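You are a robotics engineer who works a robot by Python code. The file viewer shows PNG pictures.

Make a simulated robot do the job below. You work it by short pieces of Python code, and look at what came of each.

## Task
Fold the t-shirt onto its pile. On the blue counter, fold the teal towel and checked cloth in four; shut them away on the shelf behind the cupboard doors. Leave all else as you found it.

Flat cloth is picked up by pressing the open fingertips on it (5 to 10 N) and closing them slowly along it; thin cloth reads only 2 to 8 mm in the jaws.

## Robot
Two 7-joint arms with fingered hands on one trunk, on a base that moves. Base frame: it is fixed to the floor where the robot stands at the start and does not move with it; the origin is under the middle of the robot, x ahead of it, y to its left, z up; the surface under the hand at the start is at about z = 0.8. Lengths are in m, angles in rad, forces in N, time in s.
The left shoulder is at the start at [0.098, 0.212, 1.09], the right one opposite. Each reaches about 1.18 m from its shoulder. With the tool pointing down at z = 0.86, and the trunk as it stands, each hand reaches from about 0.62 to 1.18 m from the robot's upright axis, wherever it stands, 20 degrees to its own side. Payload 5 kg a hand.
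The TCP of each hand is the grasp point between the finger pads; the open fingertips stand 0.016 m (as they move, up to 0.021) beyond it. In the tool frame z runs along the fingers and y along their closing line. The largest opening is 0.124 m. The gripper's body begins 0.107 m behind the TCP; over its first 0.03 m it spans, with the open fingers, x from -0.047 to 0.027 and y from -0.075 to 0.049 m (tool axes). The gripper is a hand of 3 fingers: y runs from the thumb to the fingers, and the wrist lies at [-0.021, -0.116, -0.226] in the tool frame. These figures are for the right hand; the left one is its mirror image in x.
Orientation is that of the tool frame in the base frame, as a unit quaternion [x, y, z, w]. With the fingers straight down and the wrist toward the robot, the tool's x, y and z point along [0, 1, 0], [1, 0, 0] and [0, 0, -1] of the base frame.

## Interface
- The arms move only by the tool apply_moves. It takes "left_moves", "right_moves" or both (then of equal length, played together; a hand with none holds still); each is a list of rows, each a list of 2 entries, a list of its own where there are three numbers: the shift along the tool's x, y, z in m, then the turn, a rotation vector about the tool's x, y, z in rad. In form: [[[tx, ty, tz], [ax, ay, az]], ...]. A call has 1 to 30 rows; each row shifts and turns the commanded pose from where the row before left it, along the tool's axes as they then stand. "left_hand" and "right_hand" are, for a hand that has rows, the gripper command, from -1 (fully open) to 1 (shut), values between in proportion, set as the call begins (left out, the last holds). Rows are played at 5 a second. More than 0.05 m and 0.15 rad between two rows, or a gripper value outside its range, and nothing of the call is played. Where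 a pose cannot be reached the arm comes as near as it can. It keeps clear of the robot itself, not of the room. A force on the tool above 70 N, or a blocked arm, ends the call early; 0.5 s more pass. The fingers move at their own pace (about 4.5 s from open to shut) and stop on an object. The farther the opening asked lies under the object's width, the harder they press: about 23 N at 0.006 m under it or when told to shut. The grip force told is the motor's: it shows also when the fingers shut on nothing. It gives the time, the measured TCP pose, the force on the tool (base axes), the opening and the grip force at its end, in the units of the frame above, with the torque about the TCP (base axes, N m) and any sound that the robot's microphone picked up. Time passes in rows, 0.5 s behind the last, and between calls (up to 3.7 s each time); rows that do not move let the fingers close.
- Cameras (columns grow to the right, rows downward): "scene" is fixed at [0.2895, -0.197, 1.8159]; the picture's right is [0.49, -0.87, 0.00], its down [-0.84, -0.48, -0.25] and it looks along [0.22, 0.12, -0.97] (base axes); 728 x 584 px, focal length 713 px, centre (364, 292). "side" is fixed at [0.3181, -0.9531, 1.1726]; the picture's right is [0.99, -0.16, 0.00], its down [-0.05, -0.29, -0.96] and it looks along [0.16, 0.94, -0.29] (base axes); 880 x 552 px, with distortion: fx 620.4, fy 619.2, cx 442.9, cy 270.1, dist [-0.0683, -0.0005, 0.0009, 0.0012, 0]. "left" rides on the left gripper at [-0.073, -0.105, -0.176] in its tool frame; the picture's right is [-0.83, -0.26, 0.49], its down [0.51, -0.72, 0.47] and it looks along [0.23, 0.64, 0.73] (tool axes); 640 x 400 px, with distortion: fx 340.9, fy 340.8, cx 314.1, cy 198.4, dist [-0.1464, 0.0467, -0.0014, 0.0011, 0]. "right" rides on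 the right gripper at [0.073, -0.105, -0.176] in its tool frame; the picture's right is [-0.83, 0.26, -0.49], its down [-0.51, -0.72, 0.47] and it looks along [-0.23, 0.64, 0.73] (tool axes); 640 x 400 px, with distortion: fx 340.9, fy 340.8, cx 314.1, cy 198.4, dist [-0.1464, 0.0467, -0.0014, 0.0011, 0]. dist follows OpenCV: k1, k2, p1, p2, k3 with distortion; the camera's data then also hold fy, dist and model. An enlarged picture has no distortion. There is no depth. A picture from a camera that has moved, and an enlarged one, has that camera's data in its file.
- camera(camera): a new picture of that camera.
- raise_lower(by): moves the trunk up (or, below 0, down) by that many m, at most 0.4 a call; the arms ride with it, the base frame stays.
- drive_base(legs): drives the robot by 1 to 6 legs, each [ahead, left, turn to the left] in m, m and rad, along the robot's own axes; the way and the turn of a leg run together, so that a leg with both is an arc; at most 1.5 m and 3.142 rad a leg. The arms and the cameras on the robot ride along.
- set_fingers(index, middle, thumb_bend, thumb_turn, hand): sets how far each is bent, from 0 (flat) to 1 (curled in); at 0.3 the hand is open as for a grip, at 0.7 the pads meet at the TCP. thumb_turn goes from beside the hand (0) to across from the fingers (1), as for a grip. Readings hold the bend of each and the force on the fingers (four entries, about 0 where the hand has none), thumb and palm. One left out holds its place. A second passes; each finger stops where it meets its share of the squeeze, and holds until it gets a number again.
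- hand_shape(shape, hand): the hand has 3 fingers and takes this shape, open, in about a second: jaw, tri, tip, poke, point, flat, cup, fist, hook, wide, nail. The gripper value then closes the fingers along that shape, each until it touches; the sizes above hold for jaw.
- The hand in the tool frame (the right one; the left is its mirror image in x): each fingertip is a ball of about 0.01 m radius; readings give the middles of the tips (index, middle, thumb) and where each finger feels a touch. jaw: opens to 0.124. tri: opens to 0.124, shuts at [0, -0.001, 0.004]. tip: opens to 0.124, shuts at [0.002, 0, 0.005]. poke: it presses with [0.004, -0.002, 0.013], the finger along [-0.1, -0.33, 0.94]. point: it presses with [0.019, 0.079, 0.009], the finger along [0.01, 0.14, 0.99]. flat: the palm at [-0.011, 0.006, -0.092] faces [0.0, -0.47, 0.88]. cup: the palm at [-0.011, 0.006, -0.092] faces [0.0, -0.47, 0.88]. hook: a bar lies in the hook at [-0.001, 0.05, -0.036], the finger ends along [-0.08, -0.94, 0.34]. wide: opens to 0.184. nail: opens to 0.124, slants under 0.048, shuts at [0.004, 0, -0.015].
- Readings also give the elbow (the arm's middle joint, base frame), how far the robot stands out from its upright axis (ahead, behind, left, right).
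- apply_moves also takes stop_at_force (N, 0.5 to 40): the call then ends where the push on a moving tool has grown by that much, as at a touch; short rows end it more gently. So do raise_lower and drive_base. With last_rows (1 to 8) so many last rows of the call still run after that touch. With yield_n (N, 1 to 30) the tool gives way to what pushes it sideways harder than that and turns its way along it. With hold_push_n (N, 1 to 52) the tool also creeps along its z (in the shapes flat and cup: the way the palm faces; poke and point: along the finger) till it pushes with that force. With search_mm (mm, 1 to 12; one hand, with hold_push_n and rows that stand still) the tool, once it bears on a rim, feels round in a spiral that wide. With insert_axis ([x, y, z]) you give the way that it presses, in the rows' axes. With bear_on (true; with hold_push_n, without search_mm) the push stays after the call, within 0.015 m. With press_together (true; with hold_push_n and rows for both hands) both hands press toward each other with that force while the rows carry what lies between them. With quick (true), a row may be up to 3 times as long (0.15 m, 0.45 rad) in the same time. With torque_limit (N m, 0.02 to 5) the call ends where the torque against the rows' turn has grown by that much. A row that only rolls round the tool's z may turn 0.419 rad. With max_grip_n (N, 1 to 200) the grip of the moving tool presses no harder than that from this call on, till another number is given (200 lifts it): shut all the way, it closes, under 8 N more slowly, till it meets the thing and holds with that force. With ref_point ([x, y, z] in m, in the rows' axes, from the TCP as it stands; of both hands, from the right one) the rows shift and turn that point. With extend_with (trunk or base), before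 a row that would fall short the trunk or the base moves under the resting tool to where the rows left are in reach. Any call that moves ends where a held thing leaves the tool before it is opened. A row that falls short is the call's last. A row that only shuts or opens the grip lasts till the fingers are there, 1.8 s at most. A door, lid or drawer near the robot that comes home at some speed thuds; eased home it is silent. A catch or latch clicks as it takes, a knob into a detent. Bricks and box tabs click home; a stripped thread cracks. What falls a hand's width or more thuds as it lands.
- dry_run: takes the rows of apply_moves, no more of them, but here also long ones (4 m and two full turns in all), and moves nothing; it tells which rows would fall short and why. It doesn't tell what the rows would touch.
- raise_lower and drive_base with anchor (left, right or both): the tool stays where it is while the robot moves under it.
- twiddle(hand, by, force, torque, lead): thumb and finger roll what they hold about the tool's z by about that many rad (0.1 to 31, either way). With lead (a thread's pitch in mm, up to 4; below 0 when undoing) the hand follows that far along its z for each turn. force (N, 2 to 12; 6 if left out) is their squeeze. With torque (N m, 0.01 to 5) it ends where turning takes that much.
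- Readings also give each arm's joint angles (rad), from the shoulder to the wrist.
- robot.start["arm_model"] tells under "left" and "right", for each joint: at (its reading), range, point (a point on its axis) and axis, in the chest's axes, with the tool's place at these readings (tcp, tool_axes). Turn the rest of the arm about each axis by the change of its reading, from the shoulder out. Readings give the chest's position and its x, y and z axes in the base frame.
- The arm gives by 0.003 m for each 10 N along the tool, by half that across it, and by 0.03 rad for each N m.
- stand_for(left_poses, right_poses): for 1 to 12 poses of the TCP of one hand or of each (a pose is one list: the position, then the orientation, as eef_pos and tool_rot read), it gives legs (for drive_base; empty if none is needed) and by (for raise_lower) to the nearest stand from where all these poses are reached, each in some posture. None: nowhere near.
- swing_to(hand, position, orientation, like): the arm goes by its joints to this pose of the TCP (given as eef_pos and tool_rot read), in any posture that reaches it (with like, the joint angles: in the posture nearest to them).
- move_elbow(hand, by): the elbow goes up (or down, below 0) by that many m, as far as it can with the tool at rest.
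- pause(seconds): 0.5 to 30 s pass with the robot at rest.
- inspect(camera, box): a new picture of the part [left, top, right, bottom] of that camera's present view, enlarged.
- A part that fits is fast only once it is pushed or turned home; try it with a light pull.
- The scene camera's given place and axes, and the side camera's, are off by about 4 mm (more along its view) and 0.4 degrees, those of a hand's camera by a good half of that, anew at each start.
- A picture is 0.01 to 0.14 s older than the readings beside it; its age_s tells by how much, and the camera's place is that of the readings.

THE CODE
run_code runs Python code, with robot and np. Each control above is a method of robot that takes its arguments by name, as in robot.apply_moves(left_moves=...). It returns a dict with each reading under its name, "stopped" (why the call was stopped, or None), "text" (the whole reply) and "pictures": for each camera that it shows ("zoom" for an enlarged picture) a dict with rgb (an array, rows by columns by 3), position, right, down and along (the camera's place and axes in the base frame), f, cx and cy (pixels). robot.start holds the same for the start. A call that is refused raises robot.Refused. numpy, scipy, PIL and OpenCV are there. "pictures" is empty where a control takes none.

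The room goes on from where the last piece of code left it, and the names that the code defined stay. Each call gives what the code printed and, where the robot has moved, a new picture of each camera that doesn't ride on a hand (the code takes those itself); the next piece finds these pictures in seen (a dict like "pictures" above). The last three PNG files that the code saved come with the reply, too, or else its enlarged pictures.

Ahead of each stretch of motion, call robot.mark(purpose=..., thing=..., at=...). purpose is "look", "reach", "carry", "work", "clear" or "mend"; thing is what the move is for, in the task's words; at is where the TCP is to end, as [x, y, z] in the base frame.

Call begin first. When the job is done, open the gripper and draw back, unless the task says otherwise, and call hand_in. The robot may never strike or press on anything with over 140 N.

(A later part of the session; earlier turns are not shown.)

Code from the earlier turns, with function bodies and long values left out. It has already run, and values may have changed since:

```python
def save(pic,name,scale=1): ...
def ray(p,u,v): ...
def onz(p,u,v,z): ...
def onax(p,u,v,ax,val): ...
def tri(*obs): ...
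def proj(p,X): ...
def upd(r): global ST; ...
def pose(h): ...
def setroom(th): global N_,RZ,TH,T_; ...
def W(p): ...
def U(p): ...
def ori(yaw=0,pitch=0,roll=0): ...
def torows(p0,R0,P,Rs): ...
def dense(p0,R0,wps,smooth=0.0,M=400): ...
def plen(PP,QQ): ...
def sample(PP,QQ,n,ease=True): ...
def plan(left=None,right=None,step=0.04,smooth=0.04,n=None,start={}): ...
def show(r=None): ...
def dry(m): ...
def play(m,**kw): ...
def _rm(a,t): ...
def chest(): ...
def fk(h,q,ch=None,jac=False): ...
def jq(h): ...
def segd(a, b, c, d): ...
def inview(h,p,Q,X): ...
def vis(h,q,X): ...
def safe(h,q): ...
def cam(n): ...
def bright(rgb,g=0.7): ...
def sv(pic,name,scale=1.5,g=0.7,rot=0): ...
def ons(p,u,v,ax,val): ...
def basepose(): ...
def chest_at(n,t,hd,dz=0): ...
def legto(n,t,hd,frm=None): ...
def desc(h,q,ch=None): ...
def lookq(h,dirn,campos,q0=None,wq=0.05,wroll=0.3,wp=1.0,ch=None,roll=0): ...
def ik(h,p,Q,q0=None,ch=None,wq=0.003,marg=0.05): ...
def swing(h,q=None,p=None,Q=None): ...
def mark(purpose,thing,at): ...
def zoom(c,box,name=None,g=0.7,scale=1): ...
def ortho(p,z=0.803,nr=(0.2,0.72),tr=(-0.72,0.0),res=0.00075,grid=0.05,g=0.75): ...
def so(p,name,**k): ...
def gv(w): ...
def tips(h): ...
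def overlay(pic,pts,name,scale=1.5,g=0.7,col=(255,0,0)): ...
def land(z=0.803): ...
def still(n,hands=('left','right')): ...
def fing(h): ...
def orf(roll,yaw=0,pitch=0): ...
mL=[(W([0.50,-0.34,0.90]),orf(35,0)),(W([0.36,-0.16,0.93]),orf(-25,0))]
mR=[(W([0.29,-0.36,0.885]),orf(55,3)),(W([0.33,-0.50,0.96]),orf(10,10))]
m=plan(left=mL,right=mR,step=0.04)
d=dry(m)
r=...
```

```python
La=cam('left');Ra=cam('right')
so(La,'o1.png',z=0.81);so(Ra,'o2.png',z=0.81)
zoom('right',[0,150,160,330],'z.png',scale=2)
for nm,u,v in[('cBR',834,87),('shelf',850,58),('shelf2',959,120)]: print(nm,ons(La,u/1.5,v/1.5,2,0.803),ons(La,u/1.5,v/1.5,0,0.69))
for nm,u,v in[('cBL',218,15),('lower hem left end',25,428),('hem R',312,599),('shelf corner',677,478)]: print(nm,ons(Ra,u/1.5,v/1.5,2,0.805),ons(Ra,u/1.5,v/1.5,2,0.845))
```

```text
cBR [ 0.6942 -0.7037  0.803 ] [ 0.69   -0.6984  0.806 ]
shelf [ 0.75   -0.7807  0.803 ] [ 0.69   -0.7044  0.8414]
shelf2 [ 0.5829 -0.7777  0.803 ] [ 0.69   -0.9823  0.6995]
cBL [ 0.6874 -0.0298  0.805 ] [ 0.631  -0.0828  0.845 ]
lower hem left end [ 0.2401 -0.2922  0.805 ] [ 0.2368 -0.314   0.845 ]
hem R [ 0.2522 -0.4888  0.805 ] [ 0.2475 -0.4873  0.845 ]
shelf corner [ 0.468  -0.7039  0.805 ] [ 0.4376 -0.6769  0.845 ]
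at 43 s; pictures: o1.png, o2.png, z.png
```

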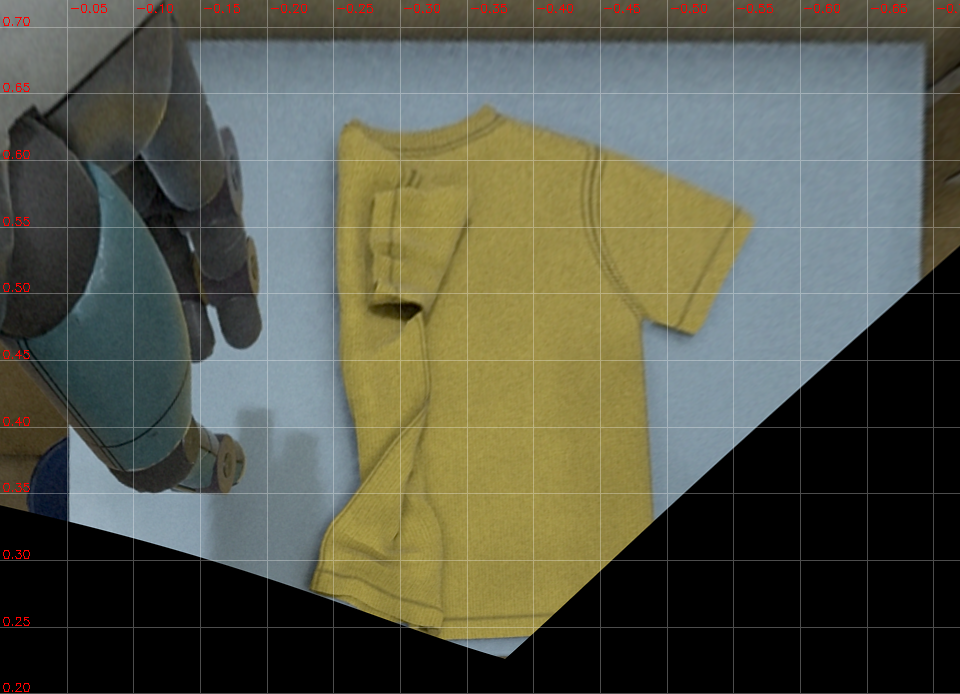

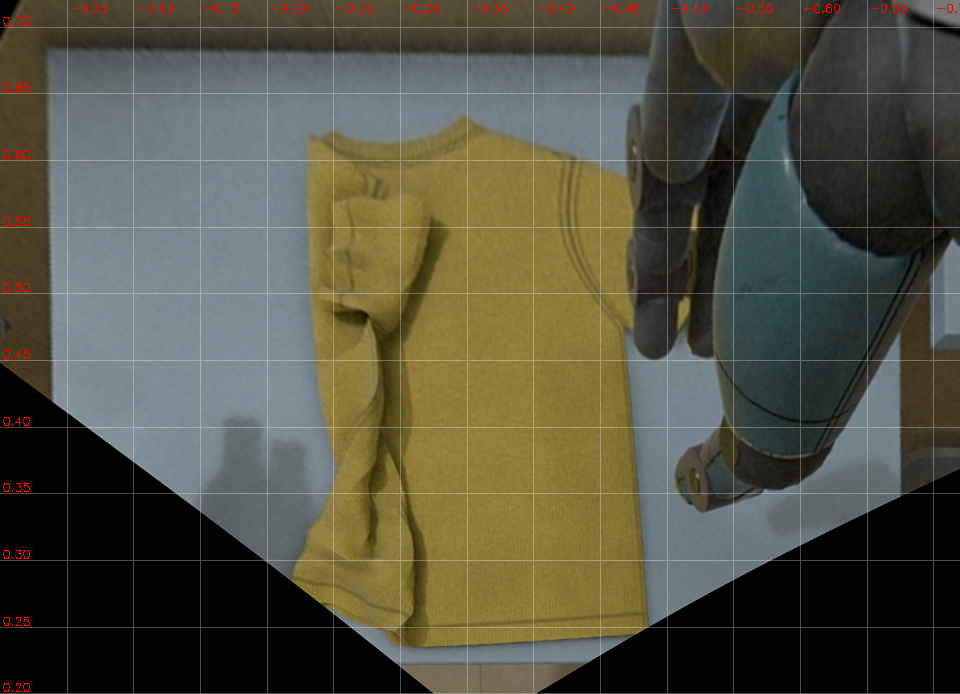

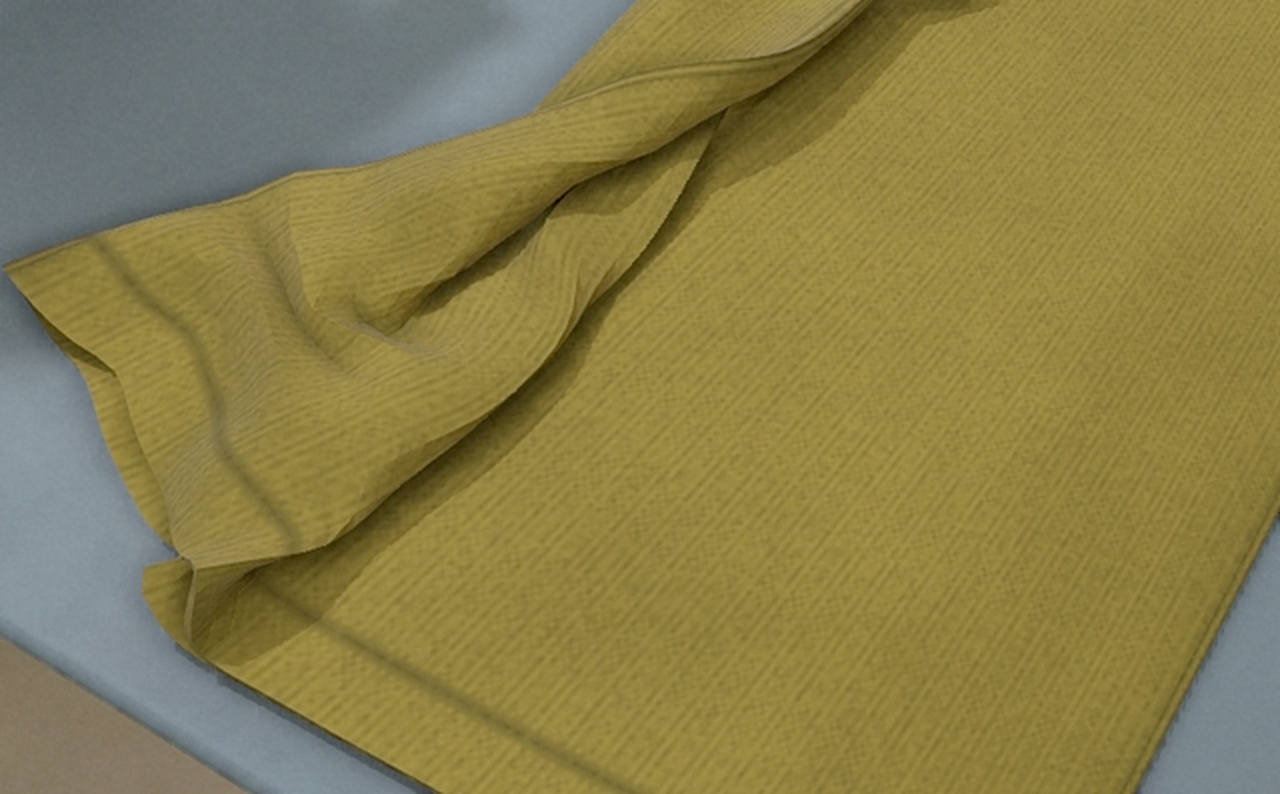

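```python
mark('mend','t-shirt',W([0.292,-0.236,0.835]))
r=upd(robot.hand_shape(shape='tip',hand='left'));fing('left')
m=plan(left=[(W([0.30,-0.222,0.865]),orf(-38,-8)),(W([0.296,-0.236,0.835]),orf(-40,-10))],n=14);d=dry(m)
if 'short' not in d['text']:
    r=play(m,left_hand=gv(0.028));show(r);fing('left')
    T,G=land(0.806);print(np.array([U(x) for x in T[:3]]))
    overlay(cam('left'),np.r_[T,G],'l.png');overlay(zoom('side',[130,330,380,490]),np.r_[T,G],'z.png',1.3);so(cam('scene'),'o1.png',z=0.81)
```

```text
left tips [[-0.0007, 0.0702, 0.003], [0.0129, -0.0054, -0.0507], [-0.001, -0.0701, 0.0029]] ff [0.0, 0.0, 0.0, 0.0, 0.1, 0.0] bend [0.3, 0.9, 0.33, 0.97]
every row is in reach
left fingertips at the last pose, as now bent (base frame): [[0.309, -0.316, 0.842], [0.249, -0.247, 0.866], [0.176, -0.27, 0.826]]
stopped: None | clock 46.7 | sound []
left room [ 0.2953 -0.2372  0.8361] z-ax [ 0.   -0.65 -0.76] y-ax [ 0.98 -0.13  0.11] F [-0.8  1.1 -1.6] w 0.026 gf 0.2 elb [-0.05  0.31  1.04]
right room [ 0.3288 -0.5     0.96  ] z-ax [ 0.    0.17 -0.99] y-ax [0.99 0.17 0.03] F [0.2 0.  0.1] w 0.0407 gf 0.0 elb [ 0.03 -0.98  1.1 ]
base room [-0.3095 -0.3519] -0.1 chest [-0.2271 -0.3523  1.1008] out [0.72, 0.3, 0.74, 0.7]
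left tips [[-0.0017, 0.0231, 0.0049], [0.0131, -0.0042, -0.0564], [0.0003, -0.0256, 0.0033]] ff [0.0, 0.0, 0.0, 0.0, 0.0, 0.0] bend [0.6, 0.93, 0.62, 1.0]
[[ 0.3177 -0.2447  0.836 ]
 [ 0.2934 -0.1904  0.8704]
 [ 0.2701 -0.2357  0.8305]]
at 47 s; pictures: scene, side, l.png, z.png, o1.png
```

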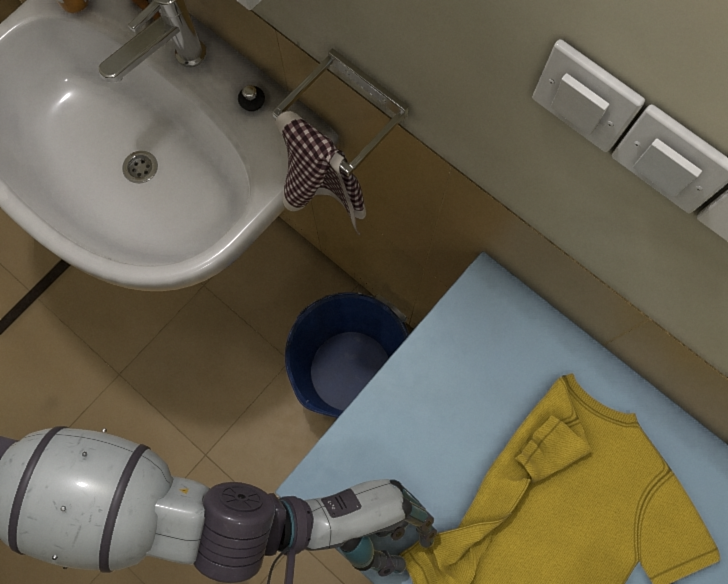

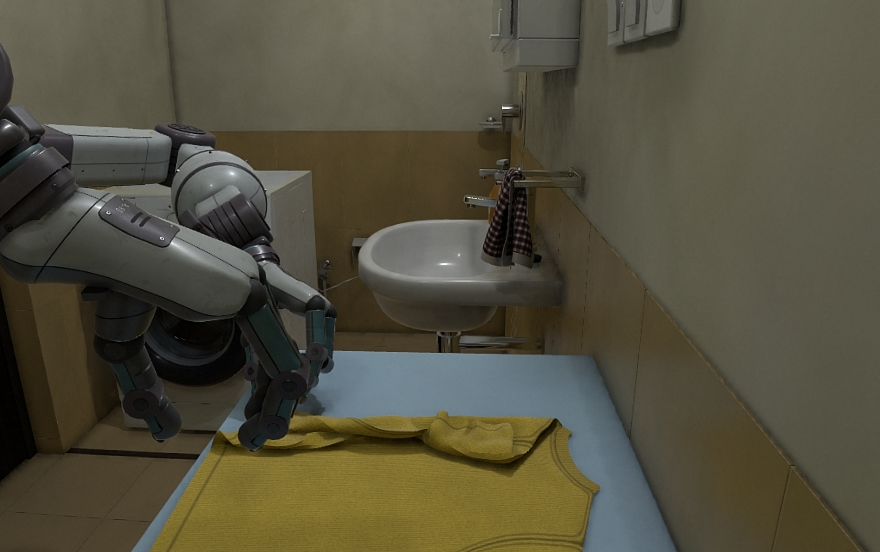

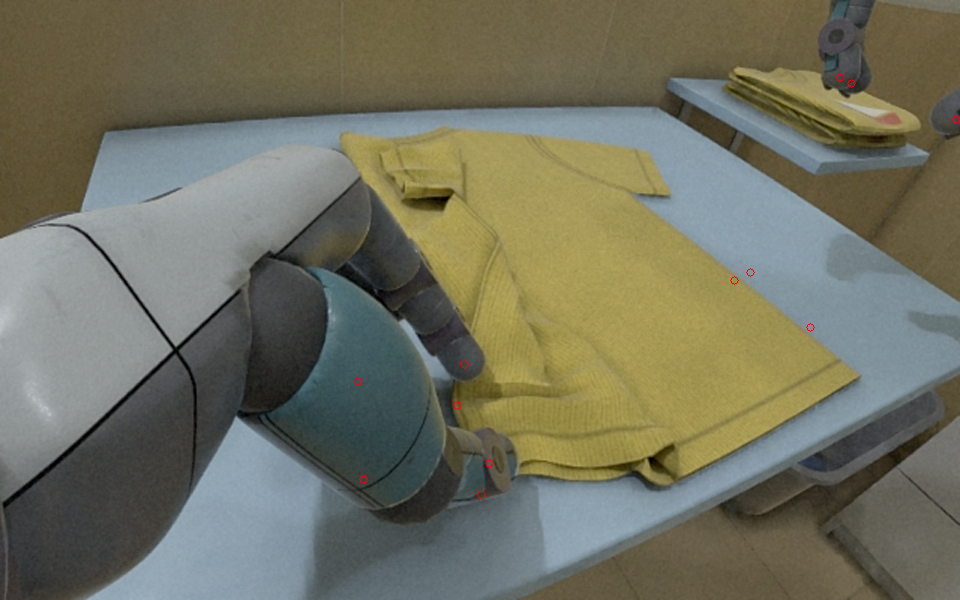

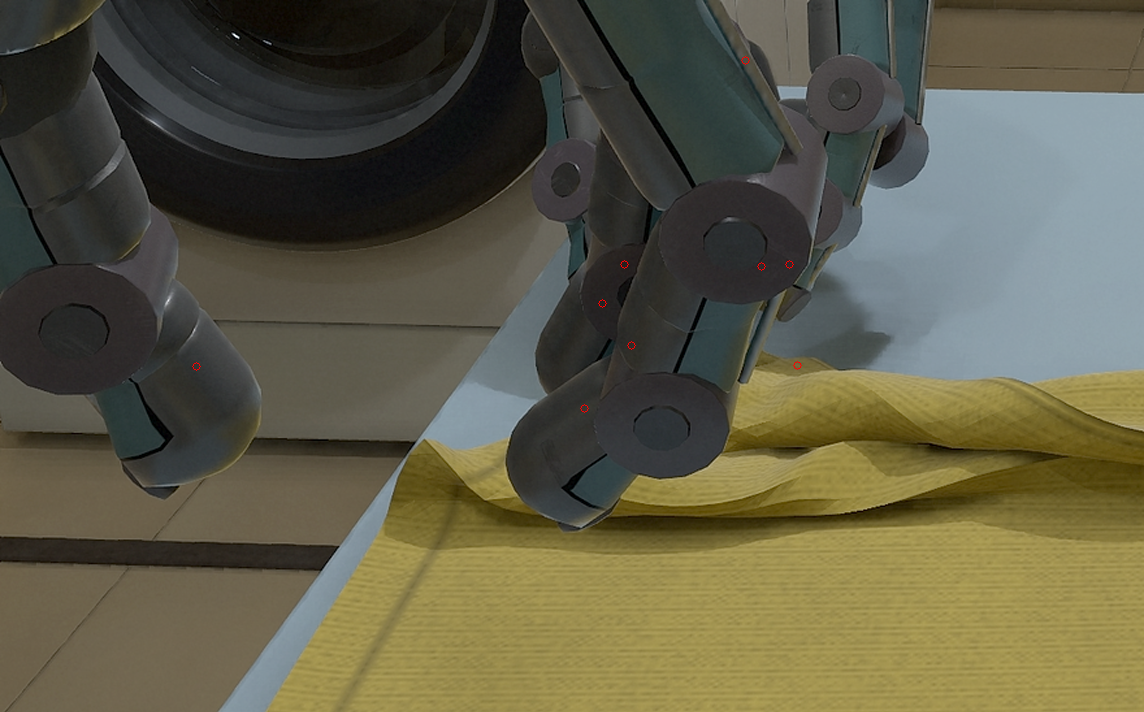

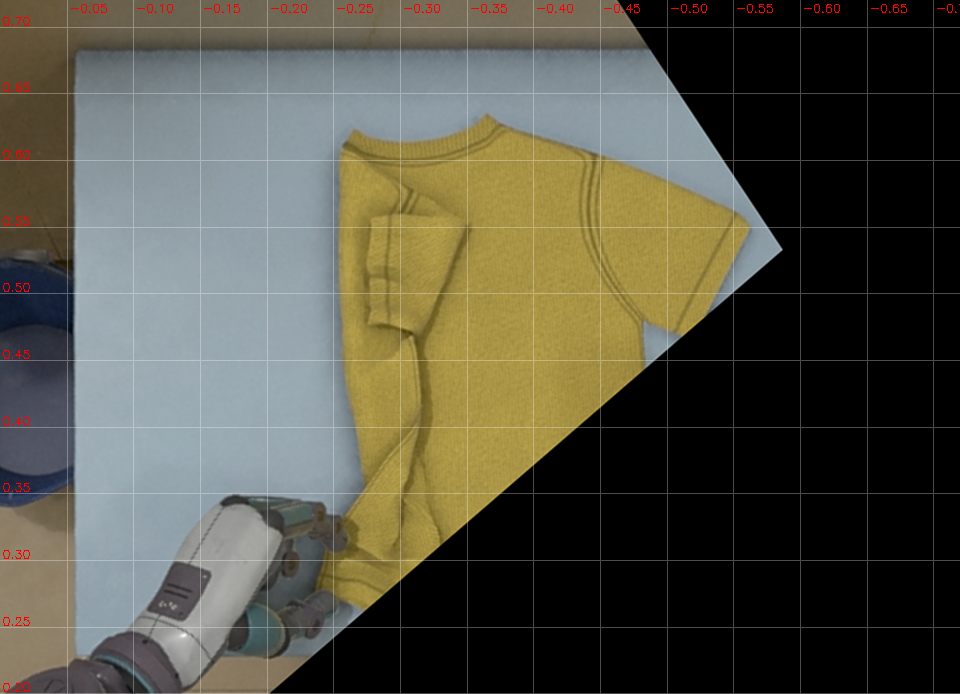

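```python
Lp=cam('left')
m=plan(left=[(W([0.301,-0.240,0.824]),ori(-10,1.5,-40))],right=[(W([0.50,-0.60,0.98]),orf(10,-20))],n=7,smooth=0);d=dry(m)
r=play(m);show(r)
def press(hands,f=6,n=5,grip=None,**kw):
    a=still(n,hands)
    if len(hands)==1: a['insert_axis']=[float(x) for x in pose(hands[0])[1].inv().apply([0,0,-1])]
    if grip is not None:
        for h in hands:a[h+'_hand']=grip
    return upd(robot.apply_moves(**a,hold_push_n=f,**kw))
try:
    r=press(('left',),5);show(r)
except robot.Refused as e: print(e)
sv(cam('left'),'l.png')
```

```text
every row is in reach
left fingertips at the last pose, as now bent (base frame): [[0.268, -0.307, 0.822], [0.26, -0.25, 0.858], [0.224, -0.288, 0.82]]
right fingertips at the last pose, as now bent (base frame): [[0.402, -0.694, 0.975], [0.389, -0.715, 0.971], [0.345, -0.671, 0.979]]
stopped: None | clock 49.1 | sound []
left room [ 0.3008 -0.2398  0.8236] z-ax [-0.09 -0.64 -0.76] y-ax [ 0.98 -0.17  0.03] F [-0.7  0.9 -1.4] w 0.026 gf 0.1 elb [-0.03  0.3   1.04]
right room [ 0.4996 -0.5995  0.9803] z-ax [-0.    0.18 -0.98] y-ax [ 0.94 -0.34 -0.06] F [ 0.2 -0.4  0.1] w 0.0407 gf 0.0 elb [ 0.09 -0.94  1.11]
base room [-0.3095 -0.3519] -0.1 chest [-0.2275 -0.3522  1.1024] out [0.88, 0.3, 0.73, 0.67]
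stopped: None | clock 50.6 | sound []
left room [ 0.3011 -0.2401  0.82  ] z-ax [-0.1  -0.64 -0.76] y-ax [ 0.98 -0.17  0.02] F [-1.4  1.4  4.3] w 0.0272 gf 0.1 elb [-0.03  0.3   1.04]
right room [ 0.4993 -0.5995  0.9804] z-ax [-0.    0.18 -0.98] y-ax [ 0.94 -0.34 -0.06] F [ 0.3 -0.3  0. ] w 0.0407 gf 0.1 elb [ 0.09 -0.94  1.11]
base room [-0.3095 -0.3519] -0.1 chest [-0.2279 -0.3522  1.1025] out [0.88, 0.3, 0.73, 0.67]
at 51 s; pictures: scene, side, l.png
```

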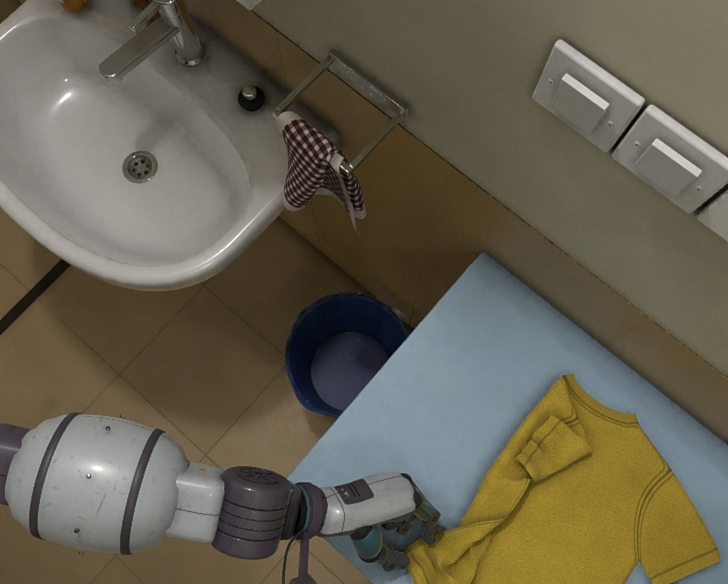

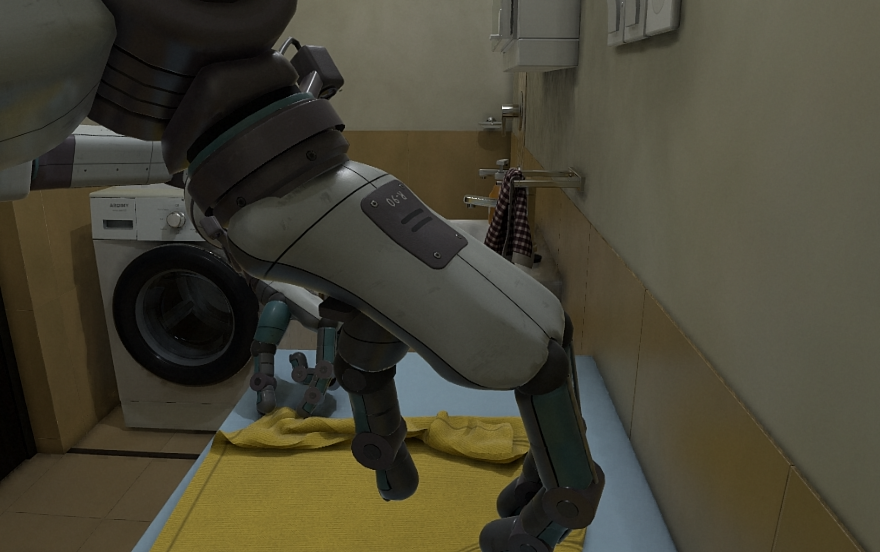

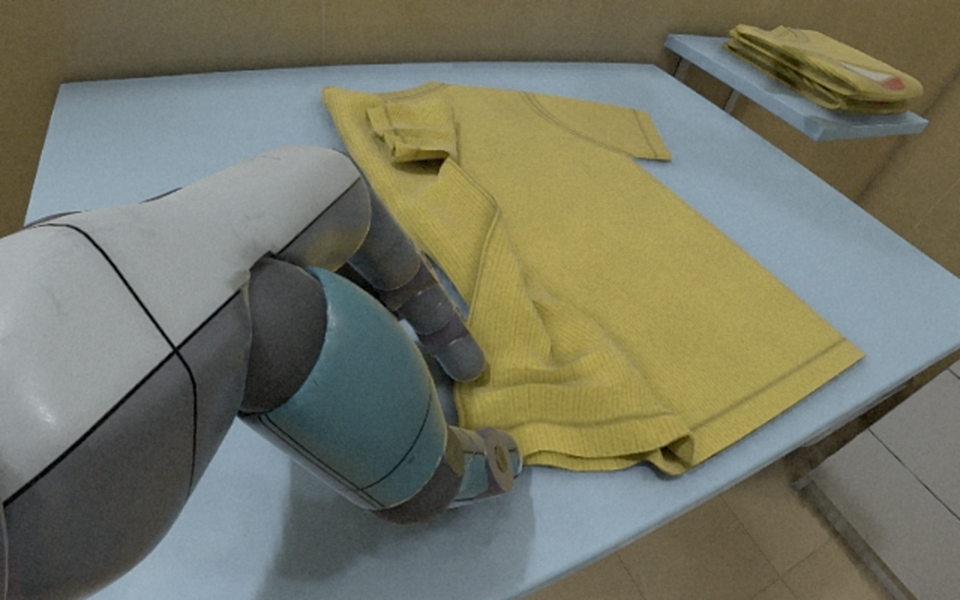

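```python
Lq=cam('left');Rq=cam('right')
r=press(('left',),5,n=6,grip=1);show(r);fing('left')
sv(cam('left'),'l.png');zoom('scene',[370,470,540,584],'z.png',scale=1.4);so(cam('scene'),'o1.png',z=0.81)
```

```text
stopped: None | clock 53.6 | sound []
left room [ 0.3008 -0.2399  0.8189] z-ax [-0.09 -0.64 -0.76] y-ax [ 0.98 -0.17  0.03] F [-1.1  1.4  4.6] w 0.0 gf 23.0 elb [-0.03  0.3   1.04]
right room [ 0.4993 -0.5995  0.9806] z-ax [-0.    0.18 -0.98] y-ax [ 0.94 -0.34 -0.06] F [ 0.2 -0.3  0.1] w 0.0407 gf 0.0 elb [ 0.09 -0.94  1.11]
base room [-0.3095 -0.3519] -0.1 chest [-0.2279 -0.3522  1.1025] out [0.88, 0.3, 0.73, 0.67]
left tips [[-0.0028, 0.0073, 0.0055], [0.0136, -0.0035, -0.0705], [-0.0032, -0.011, 0.0043]] ff [0.1, 0.0, 0.1, 0.1, 5.2, 0.0] bend [0.67, 1.0, 0.7, 1.0]
at 54 s; pictures: scene, side, l.png, z.png, o1.png
```

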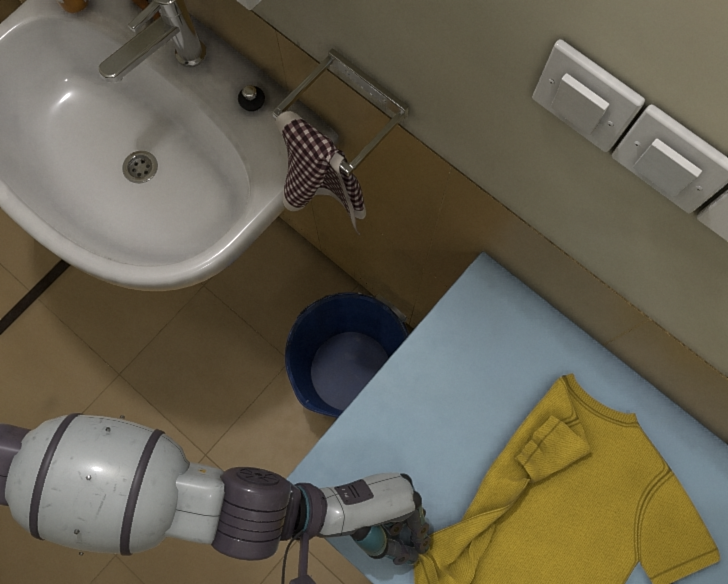

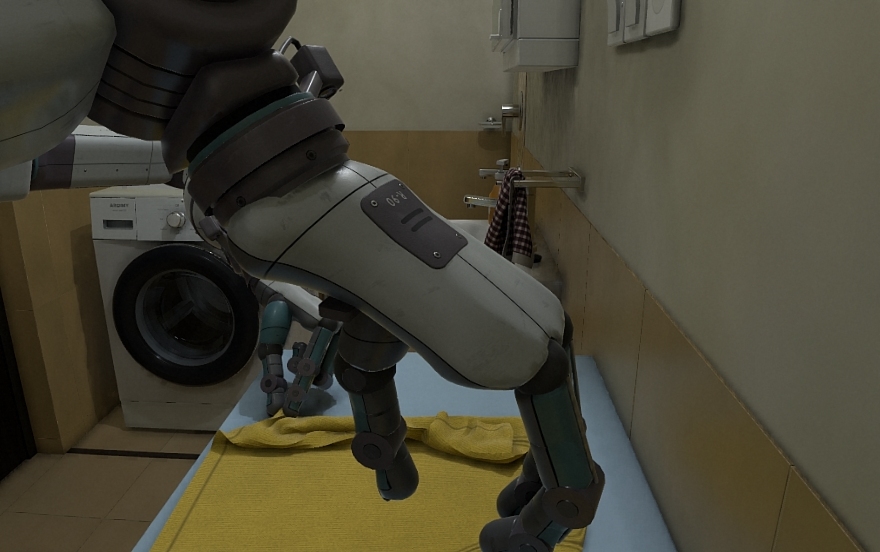

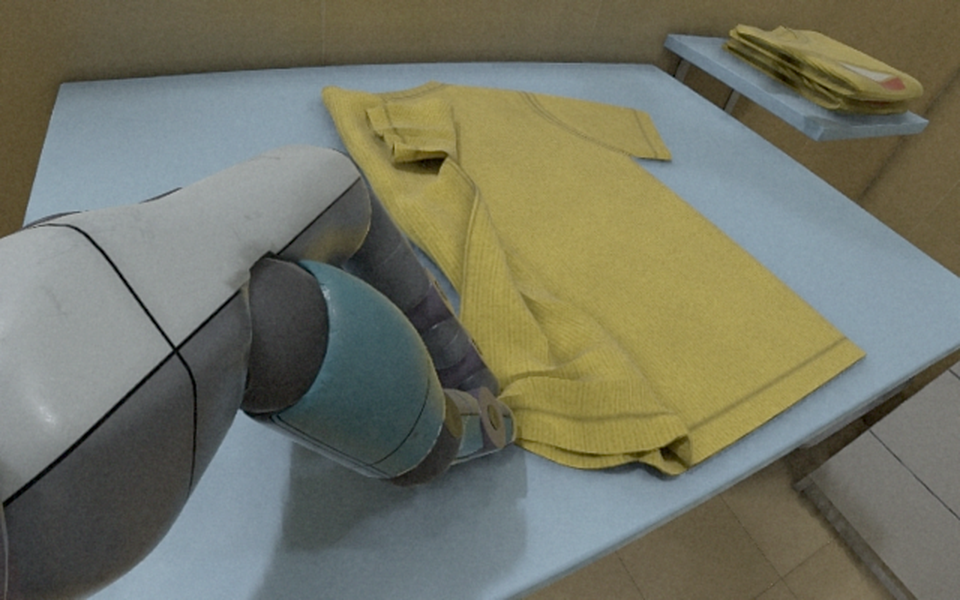

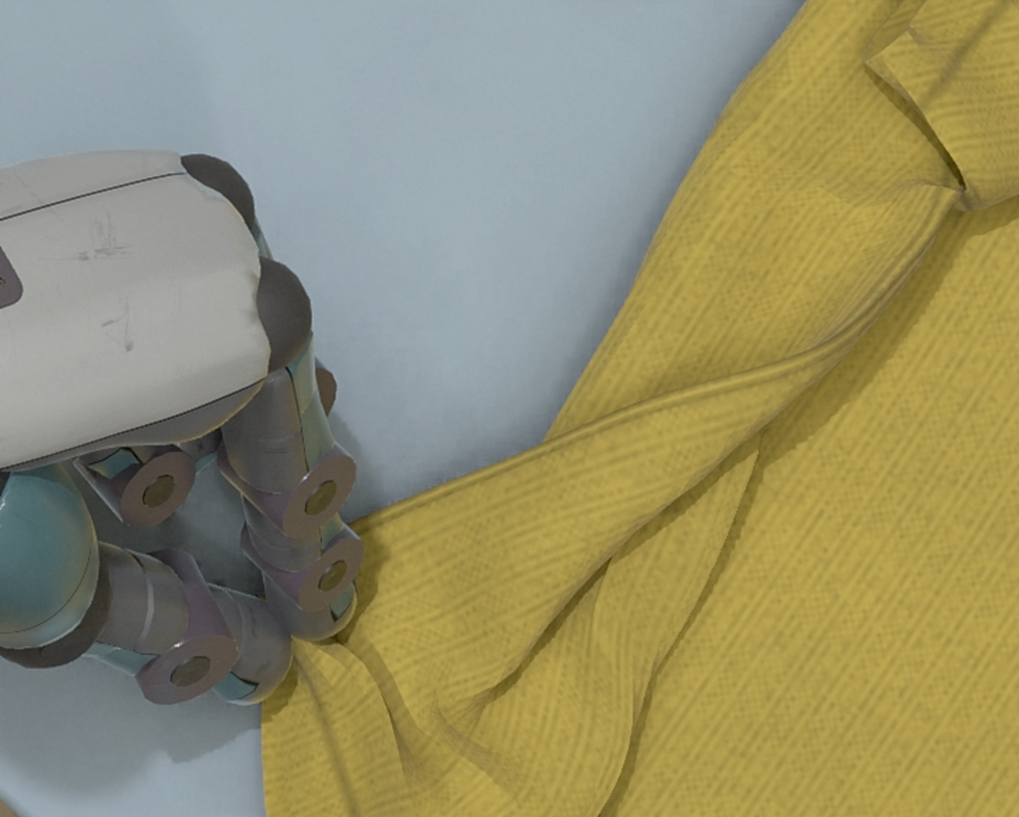

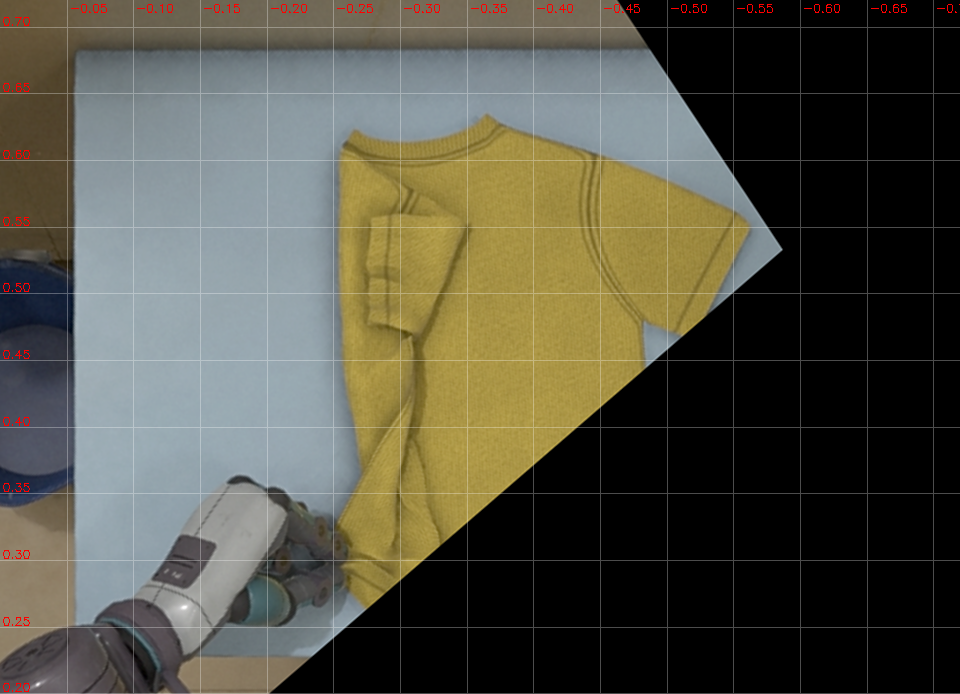

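```python
w1=[(W([0.280,-0.212,0.842]),ori(-3,0,-36)),(W([0.276,-0.228,0.868]),orf(-15,0)),(W([0.276,-0.265,0.884]),orf(15,0))]
w2=[(W([0.277,-0.308,0.868]),orf(45,0)),(W([0.279,-0.330,0.836]),orf(65,0))]
m=plan(left=w1+w2,n=22,smooth=0.015);d=dry(m)
q,e=ik('left',*w2[-1]);print(e,end='');desc('left',q)
```

```text
every row is in reach
left fingertips at the last pose, as now bent (base frame): [[0.217, -0.376, 0.828], [0.194, -0.436, 0.875], [0.199, -0.374, 0.829]]
8.012012475070483e-05 q [ 2.61 -0.1  -2.24  2.01  1.35 -1.96  1.57] tcp [ 0.28 -0.33  0.84] cam [ 0.17 -0.52  0.84] along [ 0.64  0.76 -0.1 ] right [-0.26  0.09 -0.96] elb [ 0.23 -0.22  1.26] wr [ 0.16 -0.53  0.95]
at 54 s; pictures: scene, side
```

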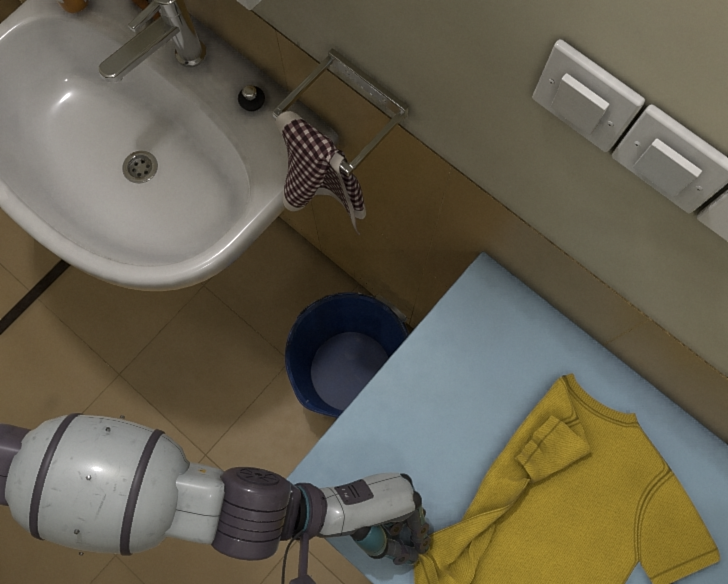

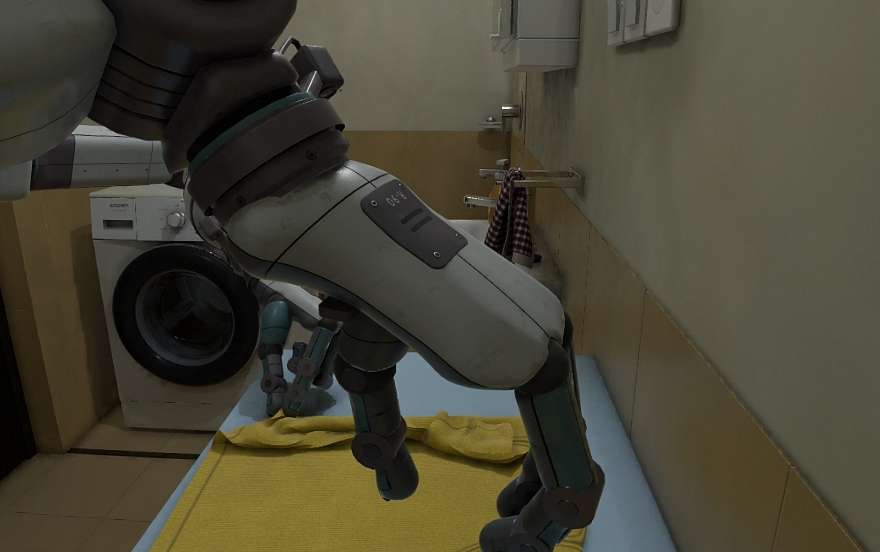

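```python
mark('mend','t-shirt',w2[-1][0])
r=play(m);show(r)
sv(cam('left'),'l.png');sv(cam('right'),'r.png');so(cam('scene'),'o1.png',z=0.81)
```

```text
stopped: None | clock 58.6 | sound []
left room [ 0.2795 -0.3299  0.8331] z-ax [-0.    0.91 -0.42] y-ax [ 1.  0. -0.] F [ 1.2 -4.   5.4] w 0.0 gf 10.1 elb [ 0.24 -0.2   1.24]
right room [ 0.5    -0.5992  0.9804] z-ax [-0.    0.18 -0.98] y-ax [ 0.94 -0.34 -0.06] F [0.3 0.2 0.3] w 0.0407 gf 0.1 elb [ 0.09 -0.94  1.12]
base room [-0.3095 -0.3518] -0.1 chest [-0.2277 -0.3519  1.1028] out [0.88, 0.3, 0.28, 0.67]
at 59 s; pictures: scene, side, l.png, r.png, o1.png
```

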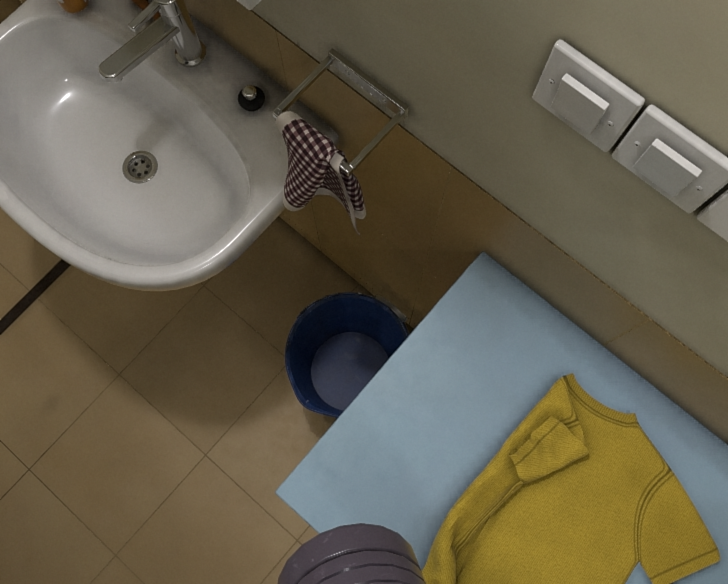

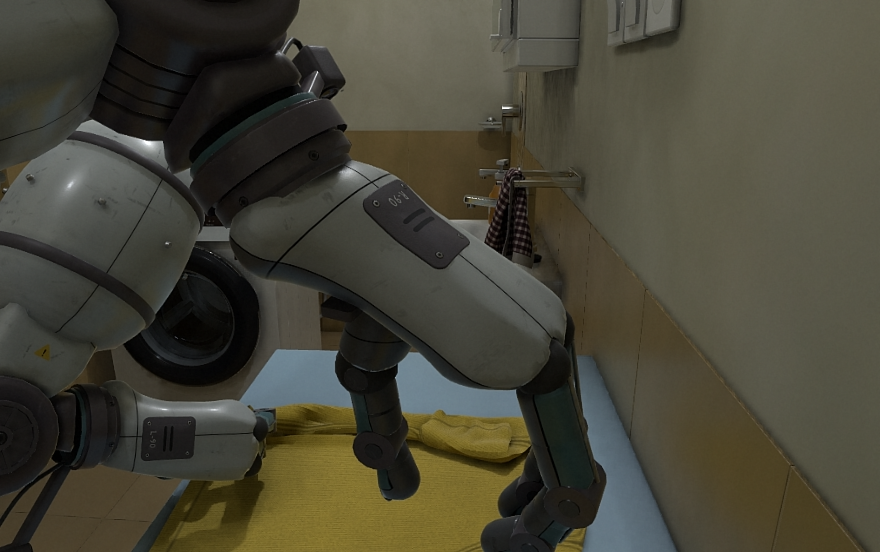

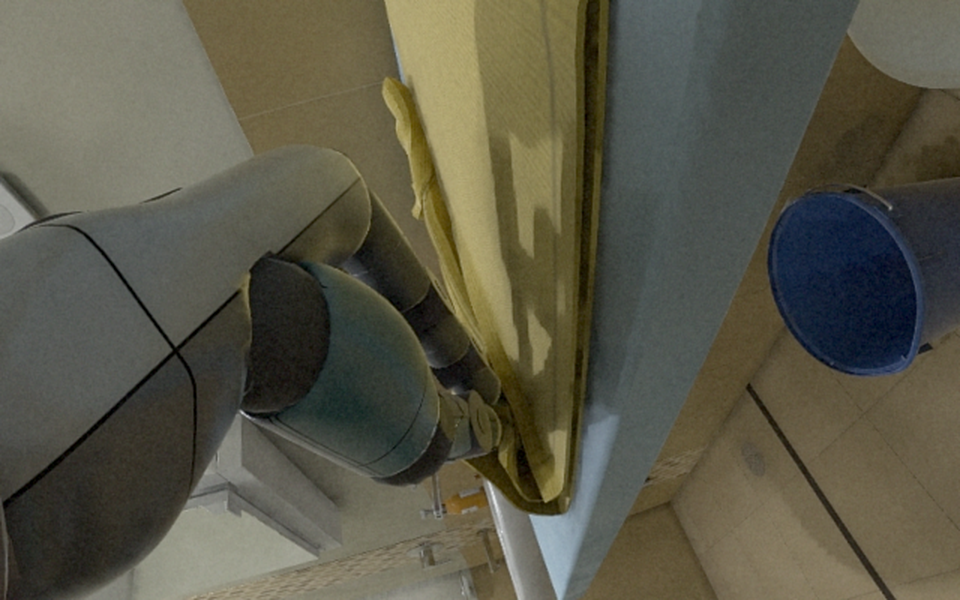

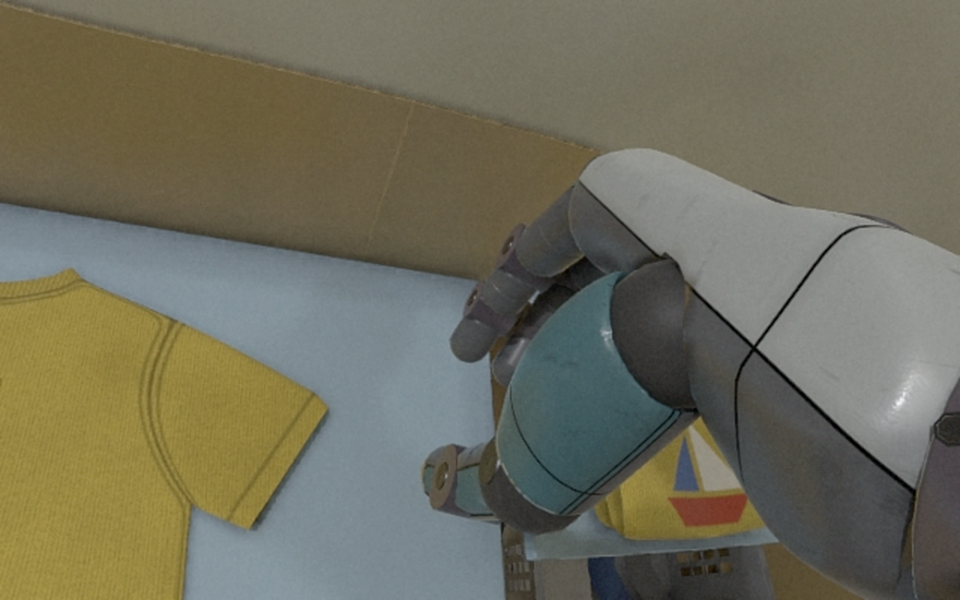

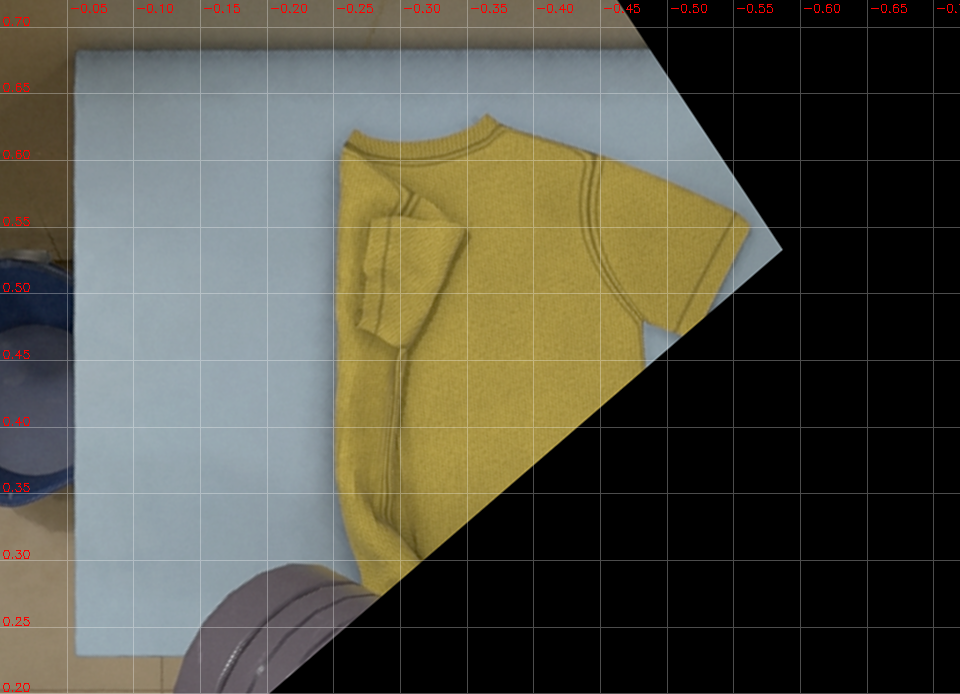

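```python
m=plan(left=[(W([0.268,-0.334,0.831]),orf(65,0))],n=2,smooth=0);r=play(m)
mark('clear','t-shirt',W([0.28,-0.40,0.90]))
p,Q=pose('left')
m=plan(left=[(W([0.268,-0.342,0.834]),orf(65,0))],n=4,smooth=0);r=play(m,left_hand=gv(0.028))
m=plan(left=[(W([0.27,-0.375,0.865]),orf(58,0)),(W([0.28,-0.44,0.92]),orf(35,0))],n=7);r=play(m);show(r)
sv(cam('left'),'l.png');so(cam('scene'),'o1.png',z=0.81);so(cam('left'),'o2.png',z=0.81)
```

```text
stopped: None | clock 62.7 | sound []
left room [ 0.2801 -0.4394  0.9208] z-ax [ 0.    0.57 -0.82] y-ax [1. 0. 0.] F [ 0.9 -1.8  2.9] w 0.0307 gf 0.1 elb [ 0.22 -0.15  1.3 ]
right room [ 0.5    -0.5994  0.9803] z-ax [-0.    0.18 -0.98] y-ax [ 0.94 -0.34 -0.06] F [0.3 0.2 0.3] w 0.0407 gf 0.0 elb [ 0.09 -0.94  1.12]
base room [-0.3095 -0.3519] -0.1 chest [-0.2272 -0.3522  1.1023] out [0.88, 0.3, 0.29, 0.67]
at 63 s; pictures: scene, side, l.png, o1.png, o2.png
```

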